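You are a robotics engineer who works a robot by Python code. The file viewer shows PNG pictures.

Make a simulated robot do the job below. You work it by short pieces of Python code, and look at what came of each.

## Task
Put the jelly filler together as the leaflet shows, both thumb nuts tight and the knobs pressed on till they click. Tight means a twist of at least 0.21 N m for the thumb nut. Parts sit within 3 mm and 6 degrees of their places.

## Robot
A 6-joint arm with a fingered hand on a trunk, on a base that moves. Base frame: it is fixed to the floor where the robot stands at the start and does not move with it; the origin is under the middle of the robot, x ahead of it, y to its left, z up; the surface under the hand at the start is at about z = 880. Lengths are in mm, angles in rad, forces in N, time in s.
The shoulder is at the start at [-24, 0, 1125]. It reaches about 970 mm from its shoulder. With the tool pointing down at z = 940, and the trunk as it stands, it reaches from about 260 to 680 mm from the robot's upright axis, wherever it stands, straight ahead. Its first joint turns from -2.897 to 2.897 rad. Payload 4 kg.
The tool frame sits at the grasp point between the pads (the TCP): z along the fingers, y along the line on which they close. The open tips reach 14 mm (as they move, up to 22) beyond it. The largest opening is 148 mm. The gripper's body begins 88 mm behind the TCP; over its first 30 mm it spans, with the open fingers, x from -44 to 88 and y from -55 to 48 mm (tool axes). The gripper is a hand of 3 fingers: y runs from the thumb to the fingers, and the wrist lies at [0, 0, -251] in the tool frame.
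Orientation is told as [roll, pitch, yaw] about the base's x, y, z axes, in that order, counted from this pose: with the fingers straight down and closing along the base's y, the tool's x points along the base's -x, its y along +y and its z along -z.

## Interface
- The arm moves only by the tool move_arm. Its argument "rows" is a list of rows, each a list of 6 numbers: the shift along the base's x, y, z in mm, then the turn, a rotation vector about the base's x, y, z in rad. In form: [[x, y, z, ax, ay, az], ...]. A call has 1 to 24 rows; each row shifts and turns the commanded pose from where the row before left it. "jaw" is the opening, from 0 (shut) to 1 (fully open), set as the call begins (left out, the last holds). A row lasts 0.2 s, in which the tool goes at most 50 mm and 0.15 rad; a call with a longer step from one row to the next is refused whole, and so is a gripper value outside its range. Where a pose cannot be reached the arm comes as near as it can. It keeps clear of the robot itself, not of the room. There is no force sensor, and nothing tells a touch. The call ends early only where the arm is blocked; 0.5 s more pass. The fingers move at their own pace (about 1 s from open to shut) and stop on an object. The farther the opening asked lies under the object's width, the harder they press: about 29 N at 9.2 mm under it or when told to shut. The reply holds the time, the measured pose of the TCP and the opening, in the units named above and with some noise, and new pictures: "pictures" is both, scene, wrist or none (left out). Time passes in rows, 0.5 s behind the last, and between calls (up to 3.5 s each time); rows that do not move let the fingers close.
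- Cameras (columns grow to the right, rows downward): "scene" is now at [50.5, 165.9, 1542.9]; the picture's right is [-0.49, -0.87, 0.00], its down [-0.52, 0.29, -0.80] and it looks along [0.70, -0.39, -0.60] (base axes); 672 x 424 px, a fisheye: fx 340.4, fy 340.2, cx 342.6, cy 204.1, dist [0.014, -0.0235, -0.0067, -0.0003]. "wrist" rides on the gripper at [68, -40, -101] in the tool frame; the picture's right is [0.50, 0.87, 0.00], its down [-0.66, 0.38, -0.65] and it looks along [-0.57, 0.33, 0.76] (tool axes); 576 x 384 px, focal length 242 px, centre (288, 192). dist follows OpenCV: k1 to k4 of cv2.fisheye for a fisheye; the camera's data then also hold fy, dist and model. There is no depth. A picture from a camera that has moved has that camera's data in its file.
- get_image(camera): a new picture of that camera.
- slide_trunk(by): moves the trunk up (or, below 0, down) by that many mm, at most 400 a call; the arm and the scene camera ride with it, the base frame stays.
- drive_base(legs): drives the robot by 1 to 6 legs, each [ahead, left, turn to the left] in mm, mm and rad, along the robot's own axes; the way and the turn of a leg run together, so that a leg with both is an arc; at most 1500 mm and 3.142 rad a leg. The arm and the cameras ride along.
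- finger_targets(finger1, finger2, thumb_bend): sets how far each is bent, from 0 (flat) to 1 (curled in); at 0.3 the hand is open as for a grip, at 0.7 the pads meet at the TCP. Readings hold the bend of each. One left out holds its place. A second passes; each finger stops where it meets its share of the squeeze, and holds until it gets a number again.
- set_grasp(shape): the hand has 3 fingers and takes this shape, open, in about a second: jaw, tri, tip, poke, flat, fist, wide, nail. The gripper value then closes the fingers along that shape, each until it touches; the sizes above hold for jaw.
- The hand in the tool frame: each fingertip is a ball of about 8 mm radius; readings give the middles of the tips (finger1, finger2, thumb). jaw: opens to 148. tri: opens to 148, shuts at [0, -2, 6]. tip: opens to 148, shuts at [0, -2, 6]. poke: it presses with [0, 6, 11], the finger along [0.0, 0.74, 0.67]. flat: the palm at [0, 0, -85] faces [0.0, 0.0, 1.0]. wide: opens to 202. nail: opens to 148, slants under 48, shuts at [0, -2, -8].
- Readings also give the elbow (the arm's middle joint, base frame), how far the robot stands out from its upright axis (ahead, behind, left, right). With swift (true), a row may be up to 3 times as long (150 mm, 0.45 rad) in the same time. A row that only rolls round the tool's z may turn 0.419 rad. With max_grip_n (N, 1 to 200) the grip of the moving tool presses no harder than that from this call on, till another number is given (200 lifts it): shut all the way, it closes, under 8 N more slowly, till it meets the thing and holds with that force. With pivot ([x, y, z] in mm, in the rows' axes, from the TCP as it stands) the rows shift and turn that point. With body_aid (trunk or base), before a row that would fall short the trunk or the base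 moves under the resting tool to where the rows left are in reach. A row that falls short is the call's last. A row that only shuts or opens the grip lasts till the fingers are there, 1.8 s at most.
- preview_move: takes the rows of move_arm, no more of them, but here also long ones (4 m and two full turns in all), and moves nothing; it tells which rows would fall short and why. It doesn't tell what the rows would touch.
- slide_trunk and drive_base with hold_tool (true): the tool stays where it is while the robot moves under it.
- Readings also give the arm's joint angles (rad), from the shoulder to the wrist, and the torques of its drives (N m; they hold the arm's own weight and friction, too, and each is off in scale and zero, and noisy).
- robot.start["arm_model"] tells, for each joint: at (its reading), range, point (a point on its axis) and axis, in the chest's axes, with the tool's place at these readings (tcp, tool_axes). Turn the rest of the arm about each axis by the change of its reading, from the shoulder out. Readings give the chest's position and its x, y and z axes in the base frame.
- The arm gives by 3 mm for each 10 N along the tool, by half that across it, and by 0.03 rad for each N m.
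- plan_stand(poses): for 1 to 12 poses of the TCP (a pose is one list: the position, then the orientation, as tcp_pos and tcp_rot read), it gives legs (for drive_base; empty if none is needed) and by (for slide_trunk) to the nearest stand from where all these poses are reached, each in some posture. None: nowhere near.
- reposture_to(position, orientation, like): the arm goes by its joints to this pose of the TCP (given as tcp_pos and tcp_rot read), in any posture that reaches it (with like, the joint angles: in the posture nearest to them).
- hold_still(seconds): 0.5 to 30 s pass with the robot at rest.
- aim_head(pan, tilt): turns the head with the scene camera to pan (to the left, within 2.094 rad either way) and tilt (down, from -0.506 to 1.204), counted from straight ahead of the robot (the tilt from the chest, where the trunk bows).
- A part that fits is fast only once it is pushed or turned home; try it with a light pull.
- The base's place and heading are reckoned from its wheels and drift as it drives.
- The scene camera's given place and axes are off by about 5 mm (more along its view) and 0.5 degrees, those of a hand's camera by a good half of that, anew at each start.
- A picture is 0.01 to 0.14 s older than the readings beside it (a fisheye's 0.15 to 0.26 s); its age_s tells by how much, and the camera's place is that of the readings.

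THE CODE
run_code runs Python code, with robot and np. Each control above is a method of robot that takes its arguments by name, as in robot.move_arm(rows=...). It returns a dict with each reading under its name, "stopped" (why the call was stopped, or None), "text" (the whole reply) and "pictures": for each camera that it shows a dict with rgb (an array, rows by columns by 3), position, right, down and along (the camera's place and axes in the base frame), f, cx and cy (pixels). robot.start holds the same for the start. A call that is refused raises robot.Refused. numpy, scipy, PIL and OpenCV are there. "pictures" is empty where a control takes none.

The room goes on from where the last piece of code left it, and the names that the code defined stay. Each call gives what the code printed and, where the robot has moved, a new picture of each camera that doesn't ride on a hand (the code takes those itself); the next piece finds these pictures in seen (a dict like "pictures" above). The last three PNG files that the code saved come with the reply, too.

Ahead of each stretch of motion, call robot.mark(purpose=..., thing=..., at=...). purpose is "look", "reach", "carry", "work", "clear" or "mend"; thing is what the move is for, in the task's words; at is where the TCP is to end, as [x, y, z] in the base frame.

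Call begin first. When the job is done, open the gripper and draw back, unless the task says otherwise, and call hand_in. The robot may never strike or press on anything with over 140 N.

Request:
begin()

```text
The code runs in /workdir/runs/start0.
time_s: 0.0
tcp_pos: [386.0, 118.5, 1177.5]
tcp_rot: [0.0, -0.001, 0.0]
gripper_width: 147.9
shape: jaw
bend: [0.3, 0.3, 0.3]
fingertips: [[71.2, 41.0, 6.5], [-71.4, 41.7, 5.6], [-0.7, -81.8, 6.0]]
joint angles: [-0.311, 0.0, 0.0, 1.738, -0.042, 1.276, -1.25]
joint torques: [-0.6, -10.08, 0.05, -7.67, -0.1, -0.04, -0.02]
elbow: [60.1, 11.1, 1492.1]
trunk travel left (down, up): [-275.0, 42.0]
robot x, y, heading: [-5.0, -4.0, -0.001]
stands out: [469.0, 278.0, 364.0, 260.0]
chest position: [-53.0, 0.9, 1129.6]
chest axes: [[0.9912, 0.0, -0.1322], [0.0, 1.0, 0.0], [0.1322, 0.0, 0.9912]]
head pan, tilt: [-0.513, 0.644]
at 0 s; pictures: scene
```

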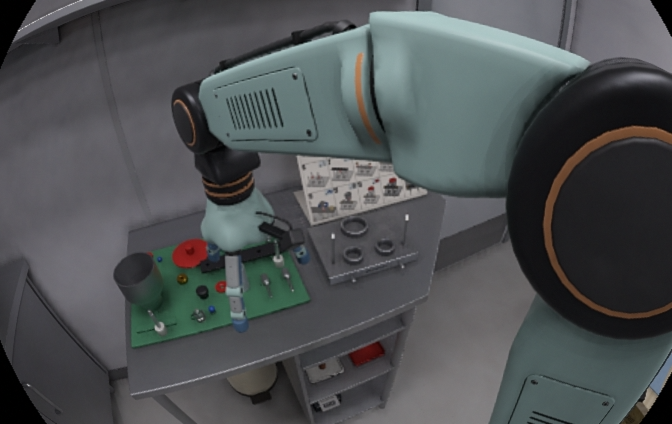

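```python
import numpy as np, cv2, json
from PIL import Image
print({k:(v if k not in('pictures',) else None) for k,v in robot.start.items()})
s=robot.get_image(camera='scene'); w=robot.get_image(camera='wrist')
print(s.keys())
def info(p): return {k:v for k,v in p.items() if k!='rgb'}
S0=s['pictures']['scene']; W0=w['pictures']['wrist']
print(info(S0)); print(info(W0))
def save(p,name,scale=2,crop=None):
    im=Image.fromarray(np.asarray(p['rgb']).astype(np.uint8))
    if crop: im=im.crop(crop)
    im=im.resize((int(im.width*scale),int(im.height*scale)),Image.BICUBIC); im.save(name)
save(S0,'s0.png',4,(100,130,460,400)); save(W0,'w0.png',2.5)
```

```text
{'stopped': None, 'text': 'time_s: 0.0\ntcp_pos: [386.0, 118.5, 1177.5]\ntcp_rot: [0.0, -0.001, 0.0]\ngripper_width: 147.9\nshape: jaw\nbend: [0.3, 0.3, 0.3]\nfingertips: [[71.2, 41.0, 6.5], [-71.4, 41.7, 5.6], [-0.7, -81.8, 6.0]]\njoint angles: [-0.311, 0.0, 0.0, 1.738, -0.042, 1.276, -1.25]\njoint torques: [-0.6, -10.08, 0.05, -7.67, -0.1, -0.04, -0.02]\nelbow: [60.1, 11.1, 1492.1]\ntrunk travel left (down, up): [-275.0, 42.0]\nrobot x, y, heading: [-5.0, -4.0, -0.001]\nstands out: [469.0, 278.0, 364.0, 260.0]\nchest position: [-53.0, 0.9, 1129.6]\nchest axes: [[0.9912, 0.0, -0.1322], [0.0, 1.0, 0.0], [0.1322, 0.0, 0.9912]]\nhead pan, tilt: [-0.513, 0.644]', 'time_s': 0.0, 'tcp_pos': [386.0, 118.5, 1177.5], 'tcp_rot': [0.0, -0.001, 0.0], 'gripper_width': 147.9, 'shape': 'jaw', 'bend': [0.3, 0.3, 0.3], 'fingertips': [[71.2, 41.0, 6.5], [-71.4, 41.7, 5.6], [-0.7, -81.8, 6.0]], 'joint angles': [-0.311, 0.0, 0.0, 1.738, -0.042, 1.276, -1.25], 'joint torques': [-0.6, -10.08, 0.05, -7.67, -0.1, -0.04, -0.02], 'elbow': [60.1, 11.1, 1492.1], 'trunk travel left (down, up)': [-275.0, 42.0], 'robot x, y, heading': [-5.0, -4.0,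 -0.001], 'stands out': [469.0, 278.0, 364.0, 260.0], 'chest position': [-53.0, 0.9, 1129.6], 'chest axes': [[0.9912, 0.0, -0.1322], [0.0, 1.0, 0.0], [0.1322, 0.0, 0.9912]], 'head pan, tilt': [-0.513, 0.644], 'pictures': None, 'arm_model': {'at': [-0.31119, -0.00017, 0.0, 1.73905, -0.04241, 1.27618, -1.24931], 'range': [[-2.86234, 2.86234], [-1.46608, 2.05949], [0.0, 0.0], [0.03491, 2.56563], [-2.86234, 2.86234], [-2.00713, 2.00713], [-3.00197, 3.00197]], 'point': [[30.0, 0.0, -167.5], [30.0, 0.0, 0.0], [30.0, 0.0, 112.3], [66.1, 11.6, 374.4], [176.0, 47.0, 393.4], [396.6, 117.9, 354.1], [405.8, 117.9, 284.7]], 'axis': [[0.0, 0.0, -1.0], [-0.3062, 0.952, 0.0], [0.0, 0.0, 0.0], [-0.3062, 0.952, 0.0], [0.9385, 0.3019, -0.1673], [-0.3127, 0.9489, -0.0418], [0.1326, 0.0001, -0.9912]], 'slides': [False, False, False, False, False, False, False], 'tcp': [429.8, 117.9, 105.6], 'tool_axes': [[-0.9912, 0.0005, -0.1326], [0.0005, 1.0, 0.0001], [0.1326, 0.0001, -0.9912]]}}
dict_keys(['stopped', 'text', 'taken', 'pictures'])
{'position': array([  50.5,  165.9, 1542.9]), 'right': array([-0.4911, -0.8711,  0.    ]), 'down': array([-0.5225,  0.2946, -0.8001]), 'along': array([ 0.697 , -0.3929, -0.5998]), 'f': 340.4, 'cx': 342.6, 'cy': 204.1, 'fy': 340.2, 'dist': array([ 0.014 , -0.0235, -0.0067, -0.0003]), 'model': 'fisheye', 'age_s': 0.198}
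{'position': array([ 317.1,   79.5, 1278.3]), 'right': array([-0.4982,  0.8671, -0.0009]), 'down': array([0.6551, 0.377 , 0.6548]), 'along': array([ 0.5681,  0.3257, -0.7558]), 'f': 242.5, 'cx': 288.0, 'cy': 192.0, 'age_s': 0.034}
at 0 s; pictures: s0.png, w0.png
```

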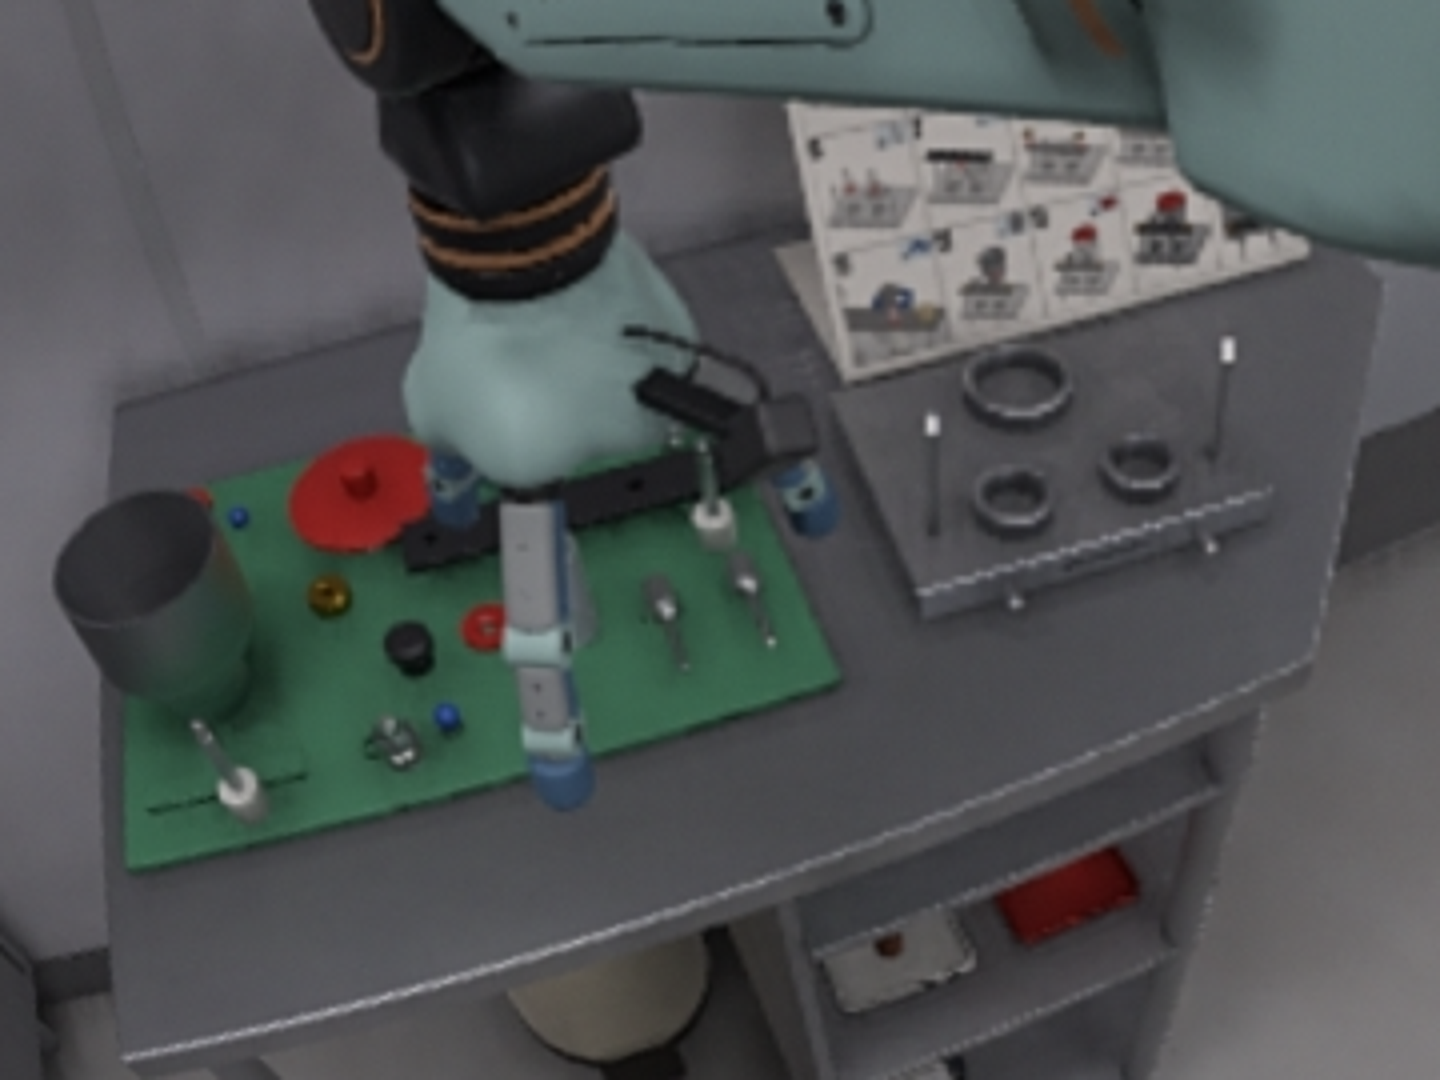

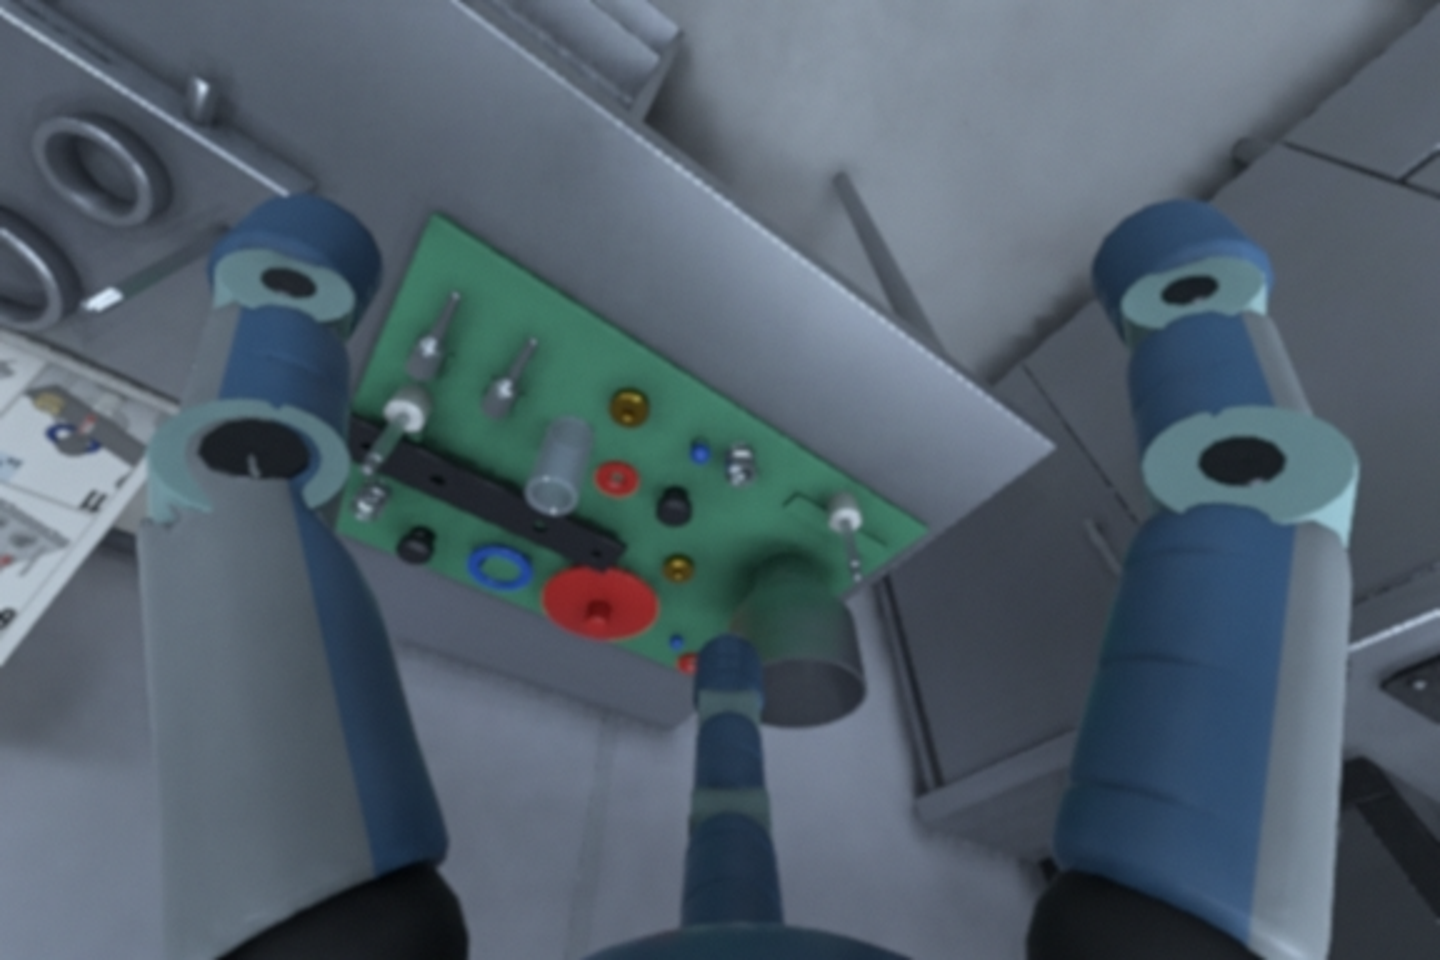

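```python
from scipy.spatial.transform import Rotation as Rot
def ray(p,u,v):
    x=(u-p['cx'])/p['f']; y=(v-p['cy'])/p.get('fy',p['f'])
    if p.get('model')=='fisheye':
        td=np.hypot(x,y); t=td; k=p['dist']
        for i in range(20):
            f=t*(1+k[0]*t**2+k[1]*t**4+k[2]*t**6+k[3]*t**8)-td
            df=1+3*k[0]*t**2+5*k[1]*t**4+7*k[2]*t**6+9*k[3]*t**8
            t-=f/df
        s=np.sin(t)/max(td,1e-9); d=np.array([x*s,y*s,np.cos(t)])
    else: d=np.array([x,y,1.0])
    d=d[0]*np.array(p['right'])+d[1]*np.array(p['down'])+d[2]*np.array(p['along'])
    return d/np.linalg.norm(d)
def proj(p,P):
    P=np.asarray(P,float); q=P-np.array(p['position'])
    x=q@np.array(p['right']); y=q@np.array(p['down']); z=q@np.array(p['along'])
    if p.get('model')=='fisheye':
        r=np.hypot(x,y); t=np.arctan2(r,z); k=p['dist']
        td=t*(1+k[0]*t**2+k[1]*t**4+k[2]*t**6+k[3]*t**8); s=td/np.maximum(r,1e-9)
        return np.stack([p['cx']+p['f']*x*s,p['cy']+p['fy']*y*s],-1)
    return np.stack([p['cx']+p['f']*x/z,p['cy']+p['f']*y/z],-1)
def onz(p,u,v,z):
    d=ray(p,u,v); o=np.array(p['position']); return o+d*(z-o[2])/d[2]
def tri(obs):
    A=np.zeros((3,3)); b=np.zeros(3)
    for p,u,v in obs:
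        d=ray(p,u,v); M=np.eye(3)-np.outer(d,d); A+=M; b+=M@np.array(p['position'])
    X=np.linalg.solve(A,b)
    return X,[np.round(proj(p,X)-[u,v],1) for p,u,v in obs]
def grab(cam,n=6):
    ps=[robot.get_image(camera=cam)['pictures'][cam] for i in range(n)]
    p=dict(ps[-1]); p['rgb']=np.mean([q['rgb'].astype(float) for q in ps],0)
    for k in('position','right','down','along'): p[k]=np.mean([q[k] for q in ps],0)
    return p
np.set_printoptions(precision=1,suppress=True,linewidth=160)
S0=grab('scene'); W0=grab('wrist')
def s4(x,y): return (100+(x+.5)/4-.5,130+(y+.5)/4-.5)
def w25(x,y): return ((x+.5)/2.5-.5,(y+.5)/2.5-.5)
for n,a,b in [('matFR',(838,680),(436,213)),('matFL',(128,868),(928,527)),('tabFL',(124,1057),(1055,447)),('blue',(447,716),(700,452)),('brass',(329,595),(678,568)),('lidknob',(360,472),(598,618)),('postL',(932,420),(88,303)),('blue2',(238,517),(677,642)),('pistonL',(197,724),(857,577)),('black',(408,638),(675,510))]:
    print(n,*tri([(S0,*s4(*a)),(W0,*w25(*b))]))
for n,a in [('leafBL',(848,380)),('leafBR',(1308,252)),('baseFL',(922,620)),('baseFR',(1270,515)),('tabFR',(1312,655)),('tabBR',(1385,285)),('tabBL',(118,405))]:
    print(n,onz(S0,*s4(*a),880))
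save(S0,'s0.png',8,(285,140,445,230))
```

```text
matFR [484.6   2.2 937.3] [array([ 1.5, -0.6]), array([2.8, 1.5])]
matFL [569.1 444.4 884. ] [array([0.4, 0.6]), array([-0.1,  0.8])]
tabFL [444.9 468.6 884.5] [array([0. , 0.1]), array([0. , 0.1])]
blue [592.  217.5 893.4] [array([0.9, 1.1]), array([-0.1,  1.7])]
brass [747.  275.4 873.1] [array([0.2, 0.6]), array([-0.3,  0.7])]
lidknob [841.8 230.1 889.9] [array([0. , 0.5]), array([-0.3,  0.4])]
postL [ 516.4  -73.4 1069.8] [array([0.1, 0.7]), array([-1.1,  1.3])]
blue2 [859.3 332.6 873.4] [array([-0. ,  0.1]), array([-0. ,  0.1])]
pistonL [582.3 353.6 971.2] [array([0.2, 0.4]), array([-0.1,  0.5])]
black [653.7 226.  902.2] [array([0.8, 1.5]), array([-0.4,  1.9])]
leafBL [ 776.8 -136.3  880. ]
leafBR [ 735.4 -555.1  880. ]
baseFL [543.3 -76.  880. ]
baseFR [ 505.6 -324.2  880. ]
tabFR [ 395.  -270.6  880. ]
tabBR [ 664.7 -582.3  880. ]
tabBL [1041.6  427.7  880. ]
at 0 s; pictures: s0.png
```

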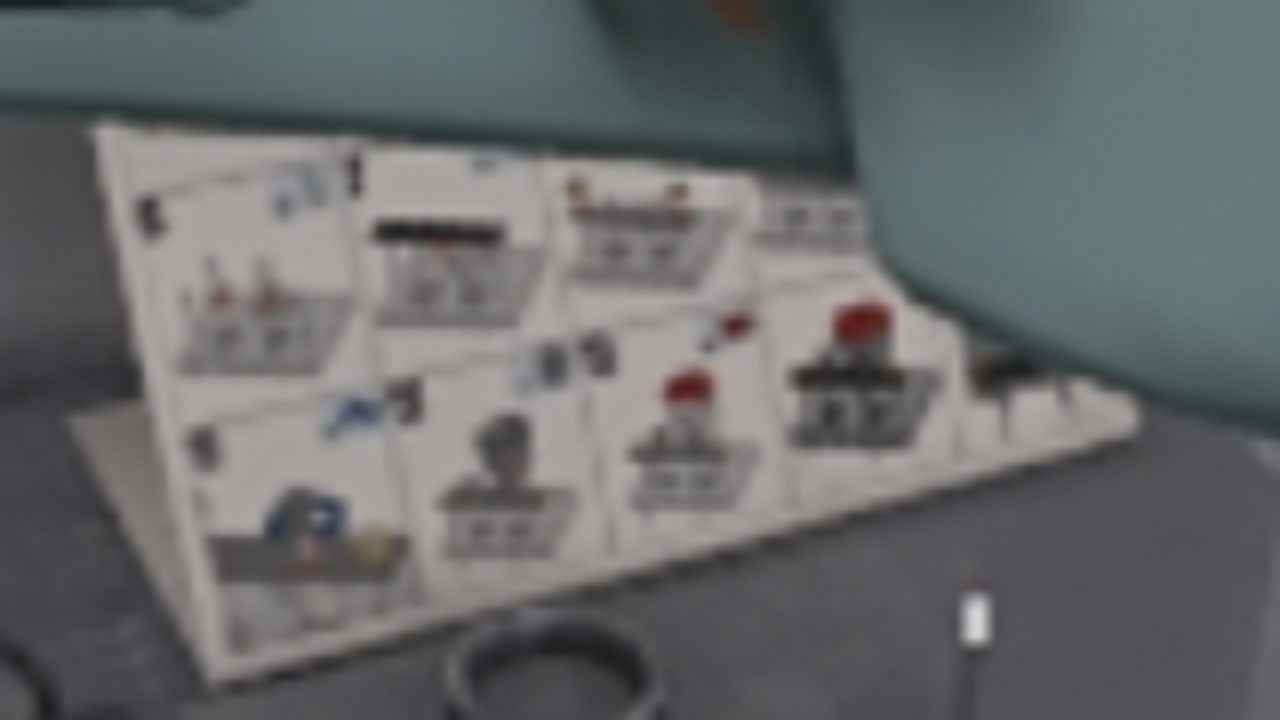

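```python
def P(x,y,z,yaw=0): return [x,y,z,0,0,yaw]
for poses in ([P(600,-200,1000),P(580,350,940),P(720,100,900)],[P(600,-200,1100),P(580,350,940),P(840,230,900),P(700,380,1000),P(600,-320,1000)]):
    try:
        r=robot.plan_stand(poses=poses); print(r['text'])
    except Exception as e: print('E',e)
r=robot.preview_move(rows=[[200,-400,-100,0,0,0]]); print(r['text'])
r=robot.preview_move(rows=[[450,100,-280,0,0,0]]); print(r['text'])
save(W0,'w0.png',6,(120,70,390,300))
save(S0,'s0.png',2.2)
```

```text
legs: [[150.0, 150.0, 0.0]]
by: 0.0
legs: None
by: None
every row is in reach
fingertips at the last pose, as now bent (base frame): [[515.0, -241.0, 1071.0], [657.0, -241.0, 1071.0], [586.0, -364.0, 1071.0]]
would fall short: row 1 (row 1: the arm is stretched; short by 203.0 mm and 0.0 rad; no clear posture reaches the last pose from here; it does with the base 300.0 mm ahead and 0.0 to the left; with body_aid the robot looks for a place from which the rows are in reach)
fingertips at the last pose, as now bent (base frame): [[765.0, 259.0, 891.0], [907.0, 259.0, 891.0], [836.0, 136.0, 891.0]]
at 0 s; pictures: scene, w0.png, s0.png
```

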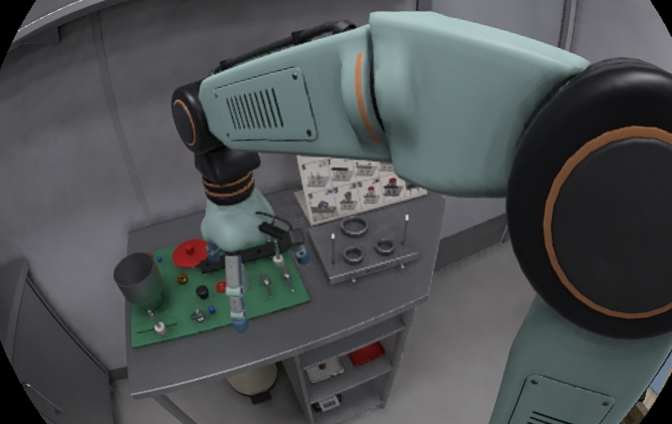

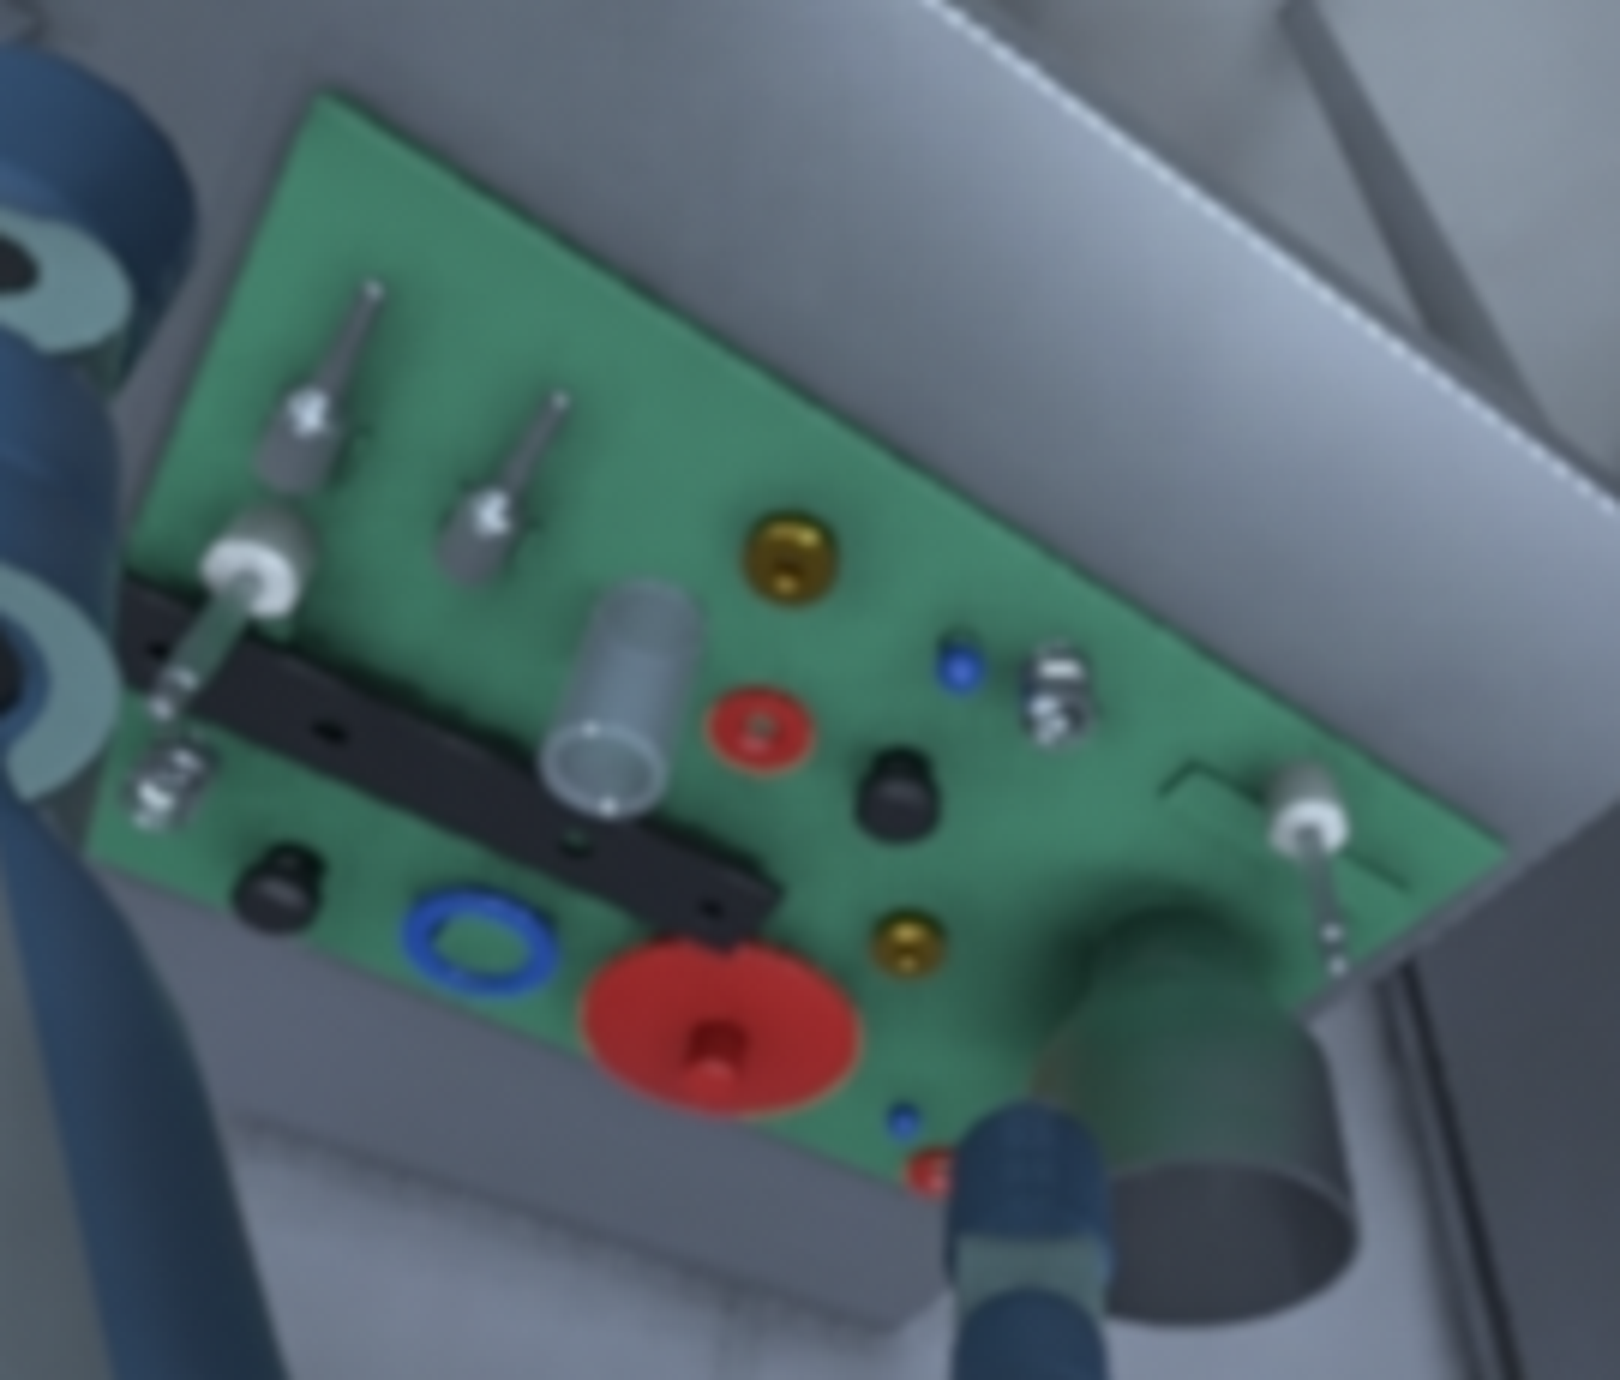

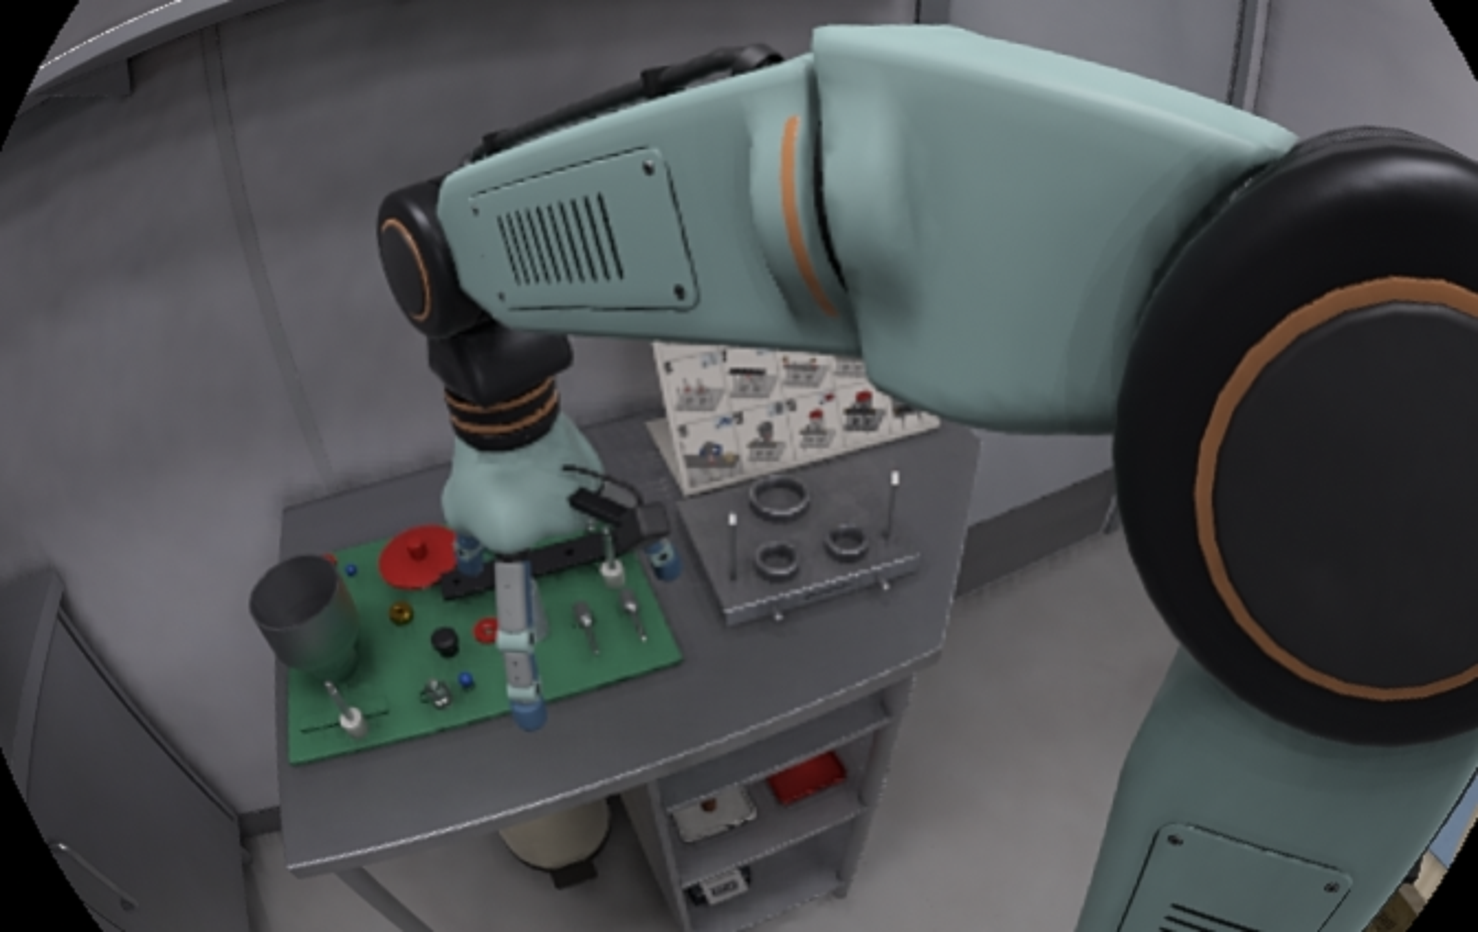

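```python
from PIL import ImageDraw
def ortho(p,z,x0,x1,y0,y1,sc,name=None,grid=50,gain=1.0):
    # picture: up = +x, left = +y
    xs=x1-(np.arange(int((x1-x0)*sc))+.5)/sc; ys=y1-(np.arange(int((y1-y0)*sc))+.5)/sc
    X,Y=np.meshgrid(xs,ys,indexing='ij'); Pp=np.stack([X,Y,np.full_like(X,z)],-1)
    uv=proj(p,Pp).astype(np.float32)
    bad=((Pp-p['position'])@p['along'])<1; uv[bad]=-10
    im=cv2.remap(np.asarray(p['rgb'],np.float32),uv[...,0],uv[...,1],cv2.INTER_CUBIC)
    im=Image.fromarray(np.clip(im*gain,0,255).astype(np.uint8)); d=ImageDraw.Draw(im,'RGBA')
    if grid:
        for x in np.arange(np.ceil(x0/grid)*grid,x1,grid):
            d.line([(0,(x1-x)*sc),(im.width,(x1-x)*sc)],fill=(255,255,0,60)); d.text((2,(x1-x)*sc),'%g'%x,fill=(255,255,0,255))
        for y in np.arange(np.ceil(y0/grid)*grid,y1,grid):
            d.line([((y1-y)*sc,0),((y1-y)*sc,im.height)],fill=(255,255,0,60)); d.text(((y1-y)*sc+2,2),'%g'%y,fill=(255,255,0,255))
    if name: im.save(name)
    return im
ortho(S0,882,330,1100,-620,520,1.3,'o1.png',gain=1.3); ortho(W0,884,420,1000,-200,520,2,'o2.png',gain=1.3)
```

```text
at 0 s; pictures: o1.png, o2.png
```

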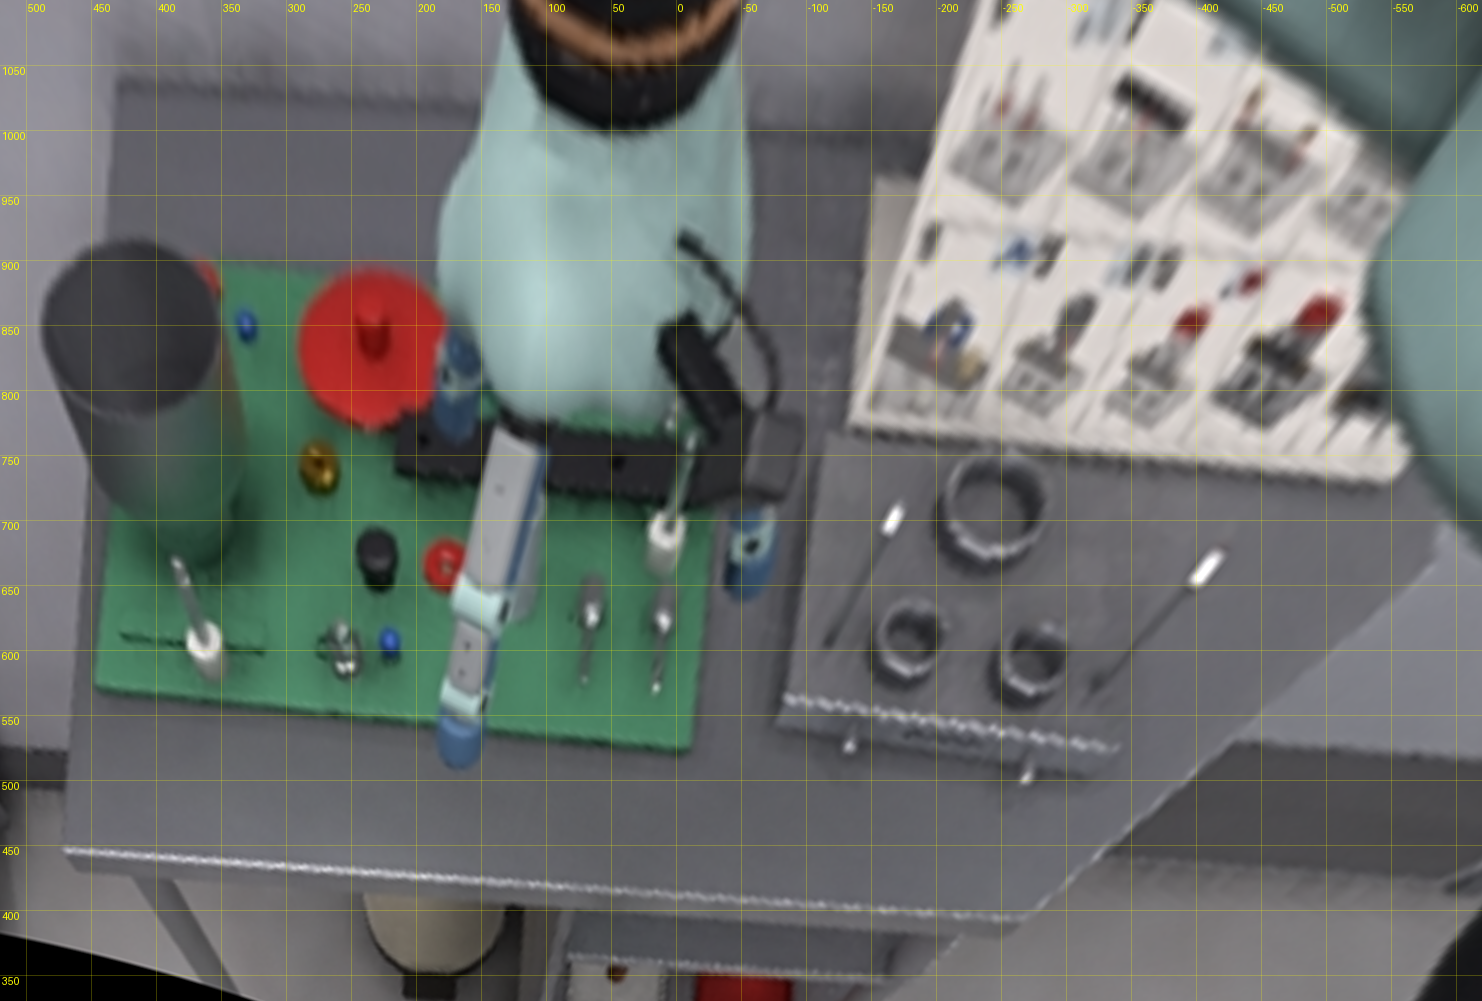

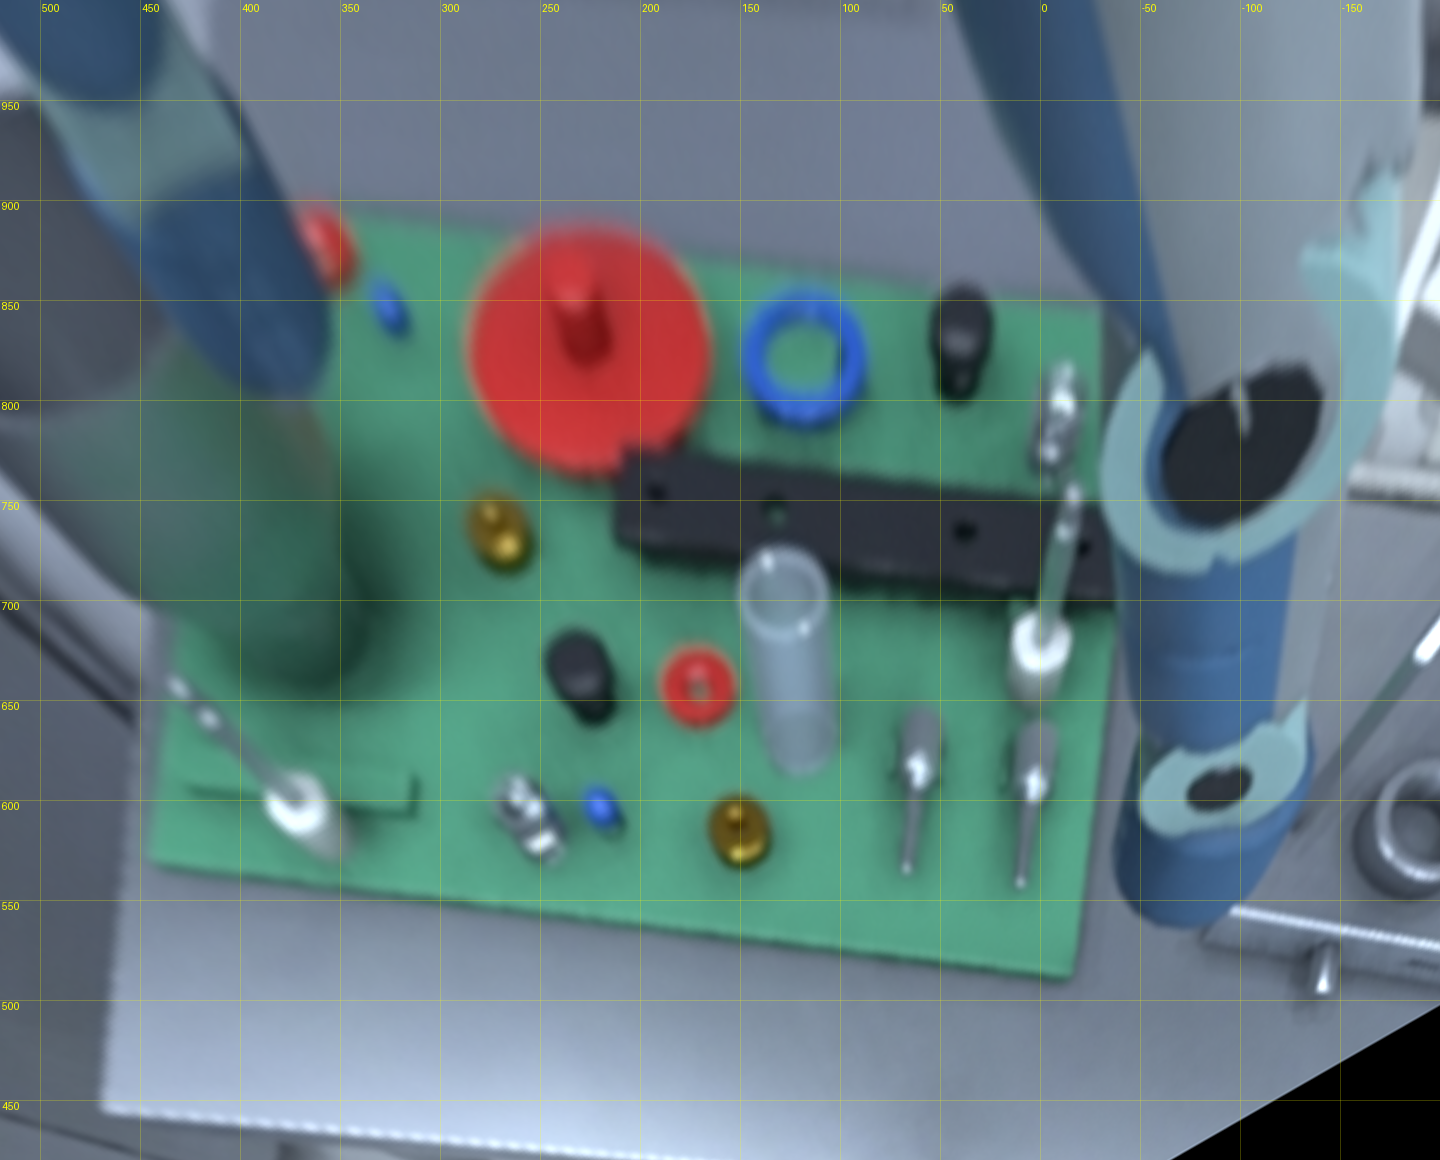

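```python
BL=onz(S0,*s4(848,378),882); BR=onz(S0,*s4(1308,250),882)
e=(BR-BL)/np.linalg.norm(BR-BL); back=np.array([-e[1],e[0],0]); print(BL,BR,e*100,back*100)
d=ray(S0,*s4(790,103)); o=S0['position']; t=((BL-o)@e)/(d@e); Q=o+t*d; print(Q,np.degrees(np.arctan2(Q[2]-BL[2],(Q-BL)@back)),np.linalg.norm(Q-BL))
for n,a,b in[('postL',(934,533),(932,415)),('postR',(1213,462),(1229,340))]:
    B=onz(S0,*s4(*a),905); d=ray(S0,*s4(*b)); t=((B-o)[:2]@d[:2])/(d[:2]@d[:2]); print(n,B,o+t*d)
for poses in ([P(835,228,900)],[P(870,360,900)],[P(835,228,900),P(680,-230,1050)],[P(820,40,900),P(540,-310,1000)],[P(690,380,1000),P(680,-230,1100)]):
    try:
        r=robot.plan_stand(poses=poses); print(poses,r['text'])
    except Exception as ex: print('E',ex)
```

```text
[ 776.7 -136.4  882. ] [ 735.7 -555.   882. ] [ -9.7 -99.5   0. ] [99.5 -9.7  0. ]
[ 873.7 -145.8 1068.3] 62.37685923332966 210.30096846581444
postL [ 585.1 -107.6  905. ] [ 584.8 -108.2 1006.6]
postR [ 548.6 -303.5  905. ] [ 549.8 -302.2 1011.2]
[[835, 228, 900, 0, 0, 0]] legs: [[225.0, 300.0, 0.0]]
by: 0.0
[[870, 360, 900, 0, 0, 0]] legs: [[525.0, 750.0, 0.0], [0.0, 0.0, 0.262]]
by: 0.0
[[835, 228, 900, 0, 0, 0], [680, -230, 1050, 0, 0, 0]] legs: None
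by: None
[[820, 40, 900, 0, 0, 0], [540, -310, 1000, 0, 0, 0]] legs: [[150.0, 150.0, 0.0], [0.0, 0.0, 1.571]]
by: 0.0
[[690, 380, 1000, 0, 0, 0], [680, -230, 1100, 0, 0, 0]] legs: [[150.0, 150.0, 0.0], [0.0, 0.0, 1.571]]
by: 0.0
at 0 s; pictures: scene
```

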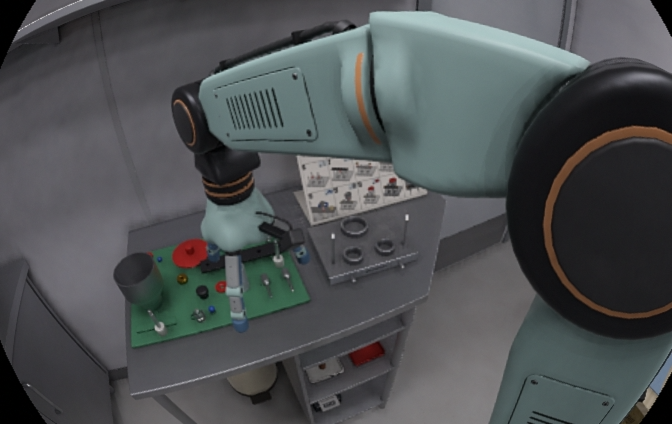

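```python
save(S0,'s0.png',6,(200,280,460,424))
for z in (0,50,100):
    print(z,onz(S0,385,406,z),onz(S0,312,424,z))
print('top',onz(S0,298,357,855),onz(S0,414,307,855))
for x in (700,740,780,800,820):
  for y in (-200,0,200):
    r=robot.plan_stand(poses=[P(x,y,900)]); print(x,y,r['text'].replace('\n',' '))
```

```text
0 [ 419.8 -262.7    0. ] [503.6  65.1   0. ]
50 [ 407.8 -248.8   50. ] [488.9  68.4  50. ]
100 [ 395.8 -235.   100. ] [474.2  71.7 100. ]
top [408.1  77.3 855. ] [ 392.4 -229.9  855. ]
700 -200 legs: [[300.0, -600.0, 0.0]] by: 0.0
700 0 legs: [[150.0, 150.0, 0.0]] by: 0.0
700 200 legs: [[150.0, 150.0, 0.0]] by: 0.0
740 -200 legs: [[300.0, -600.0, 0.0]] by: 0.0
740 0 legs: [[150.0, 150.0, 0.0]] by: 0.0
740 200 legs: [[225.0, 300.0, 0.0]] by: 0.0
780 -200 legs: [[300.0, -600.0, 0.0]] by: 0.0
780 0 legs: [[150.0, 150.0, 0.0]] by: 0.0
780 200 legs: [[225.0, 300.0, 0.0]] by: 0.0
800 -200 legs: [[300.0, -600.0, 0.0]] by: 0.0
800 0 legs: [[225.0, 300.0, 0.0]] by: 0.0
800 200 legs: [[225.0, 300.0, 0.0]] by: 0.0
820 -200 legs: [[300.0, -600.0, 0.0]] by: 0.0
820 0 legs: [[225.0, 300.0, 0.0], [0.0, 0.0, 0.262]] by: 0.0
820 200 legs: [[225.0, 300.0, 0.0]] by: 0.0
at 0 s; pictures: scene, s0.png
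```

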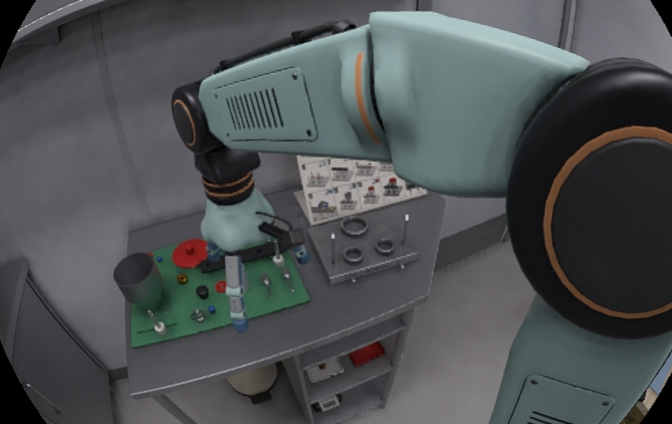

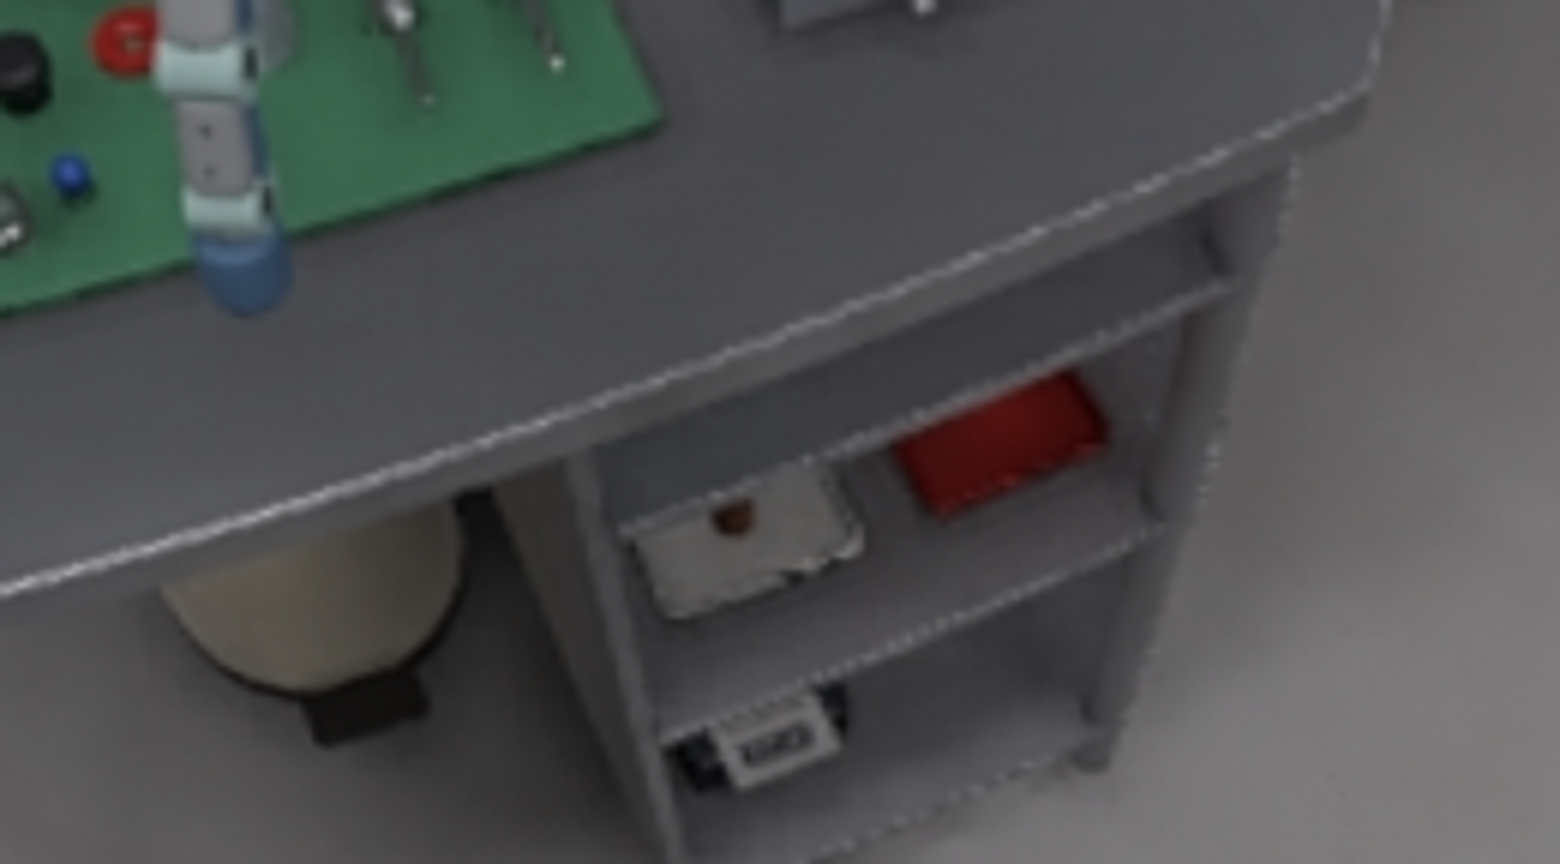

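```python
R0=np.diag([-1.,1,-1])
def Rof(rpy): return Rot.from_euler('xyz',rpy).as_matrix()@R0
def rpyof(R): return Rot.from_matrix(R@R0.T).as_euler('xyz')
def Ry_(yaw): return Rof([0,0,yaw])
def Rv(v): return Rot.from_rotvec(v).as_matrix()
ST={}
LOG=[]
def upd(r,reset=False):
    ST['r']=r; ST['p']=np.array(r['tcp_pos'],float); ST['R']=Rof(r['tcp_rot']); LOG.append({k:v for k,v in r.items() if k not in('pictures','text')})
    if reset or 'cp' not in ST: ST['cp']=ST['p'].copy(); ST['cR']=ST['R'].copy()
    return r
def show(r=None):
    r=r or ST['r']
    print('t',r['time_s'],'stop',r['stopped'],'pos',r['tcp_pos'],'rot',r['tcp_rot'],'w',r['gripper_width'],'| cmd',np.round(ST['cp'],1).tolist(),np.round(rpyof(ST['cR']),3).tolist())
    print('   q',r['joint angles'],'tq',r['joint torques'],'tips',r['fingertips'])
robot.mark(purpose='reach',thing='the parts of the jelly filler',at=[536,268,1177])
r=upd(robot.drive_base(legs=[[150,150,0]]),True); print(r['text'])
S1=grab('scene'); W1=grab('wrist'); save(W1,'w.png',2.5)
```

```text
time_s: 2.3
tcp_pos: [531.9, 266.9, 1176.8]
tcp_rot: [0.0, -0.001, 0.0]
gripper_width: 147.9
shape: jaw
bend: [0.3, 0.3, 0.3]
fingertips: [[71.2, 41.0, 6.5], [-71.4, 41.7, 5.6], [-0.7, -81.8, 6.0]]
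joint angles: [-0.311, 0.0, 0.0, 1.738, -0.042, 1.276, -1.25]
joint torques: [-0.58, -9.44, -0.69, -7.34, -0.1, -0.07, -0.04]
elbow: [205.7, 161.1, 1489.5]
trunk travel left (down, up): [-275.0, 42.0]
robot x, y, heading: [145.0, 149.1, 0.003]
stands out: [469.0, 278.0, 364.0, 260.0]
chest position: [91.7, 149.4, 1128.5]
chest axes: [[0.9912, 0.0012, -0.1326], [-0.0012, 1.0, -0.0002], [0.1326, 0.0004, 0.9912]]
head pan, tilt: [-0.513, 0.644]
at 2 s; pictures: scene, w.png
```

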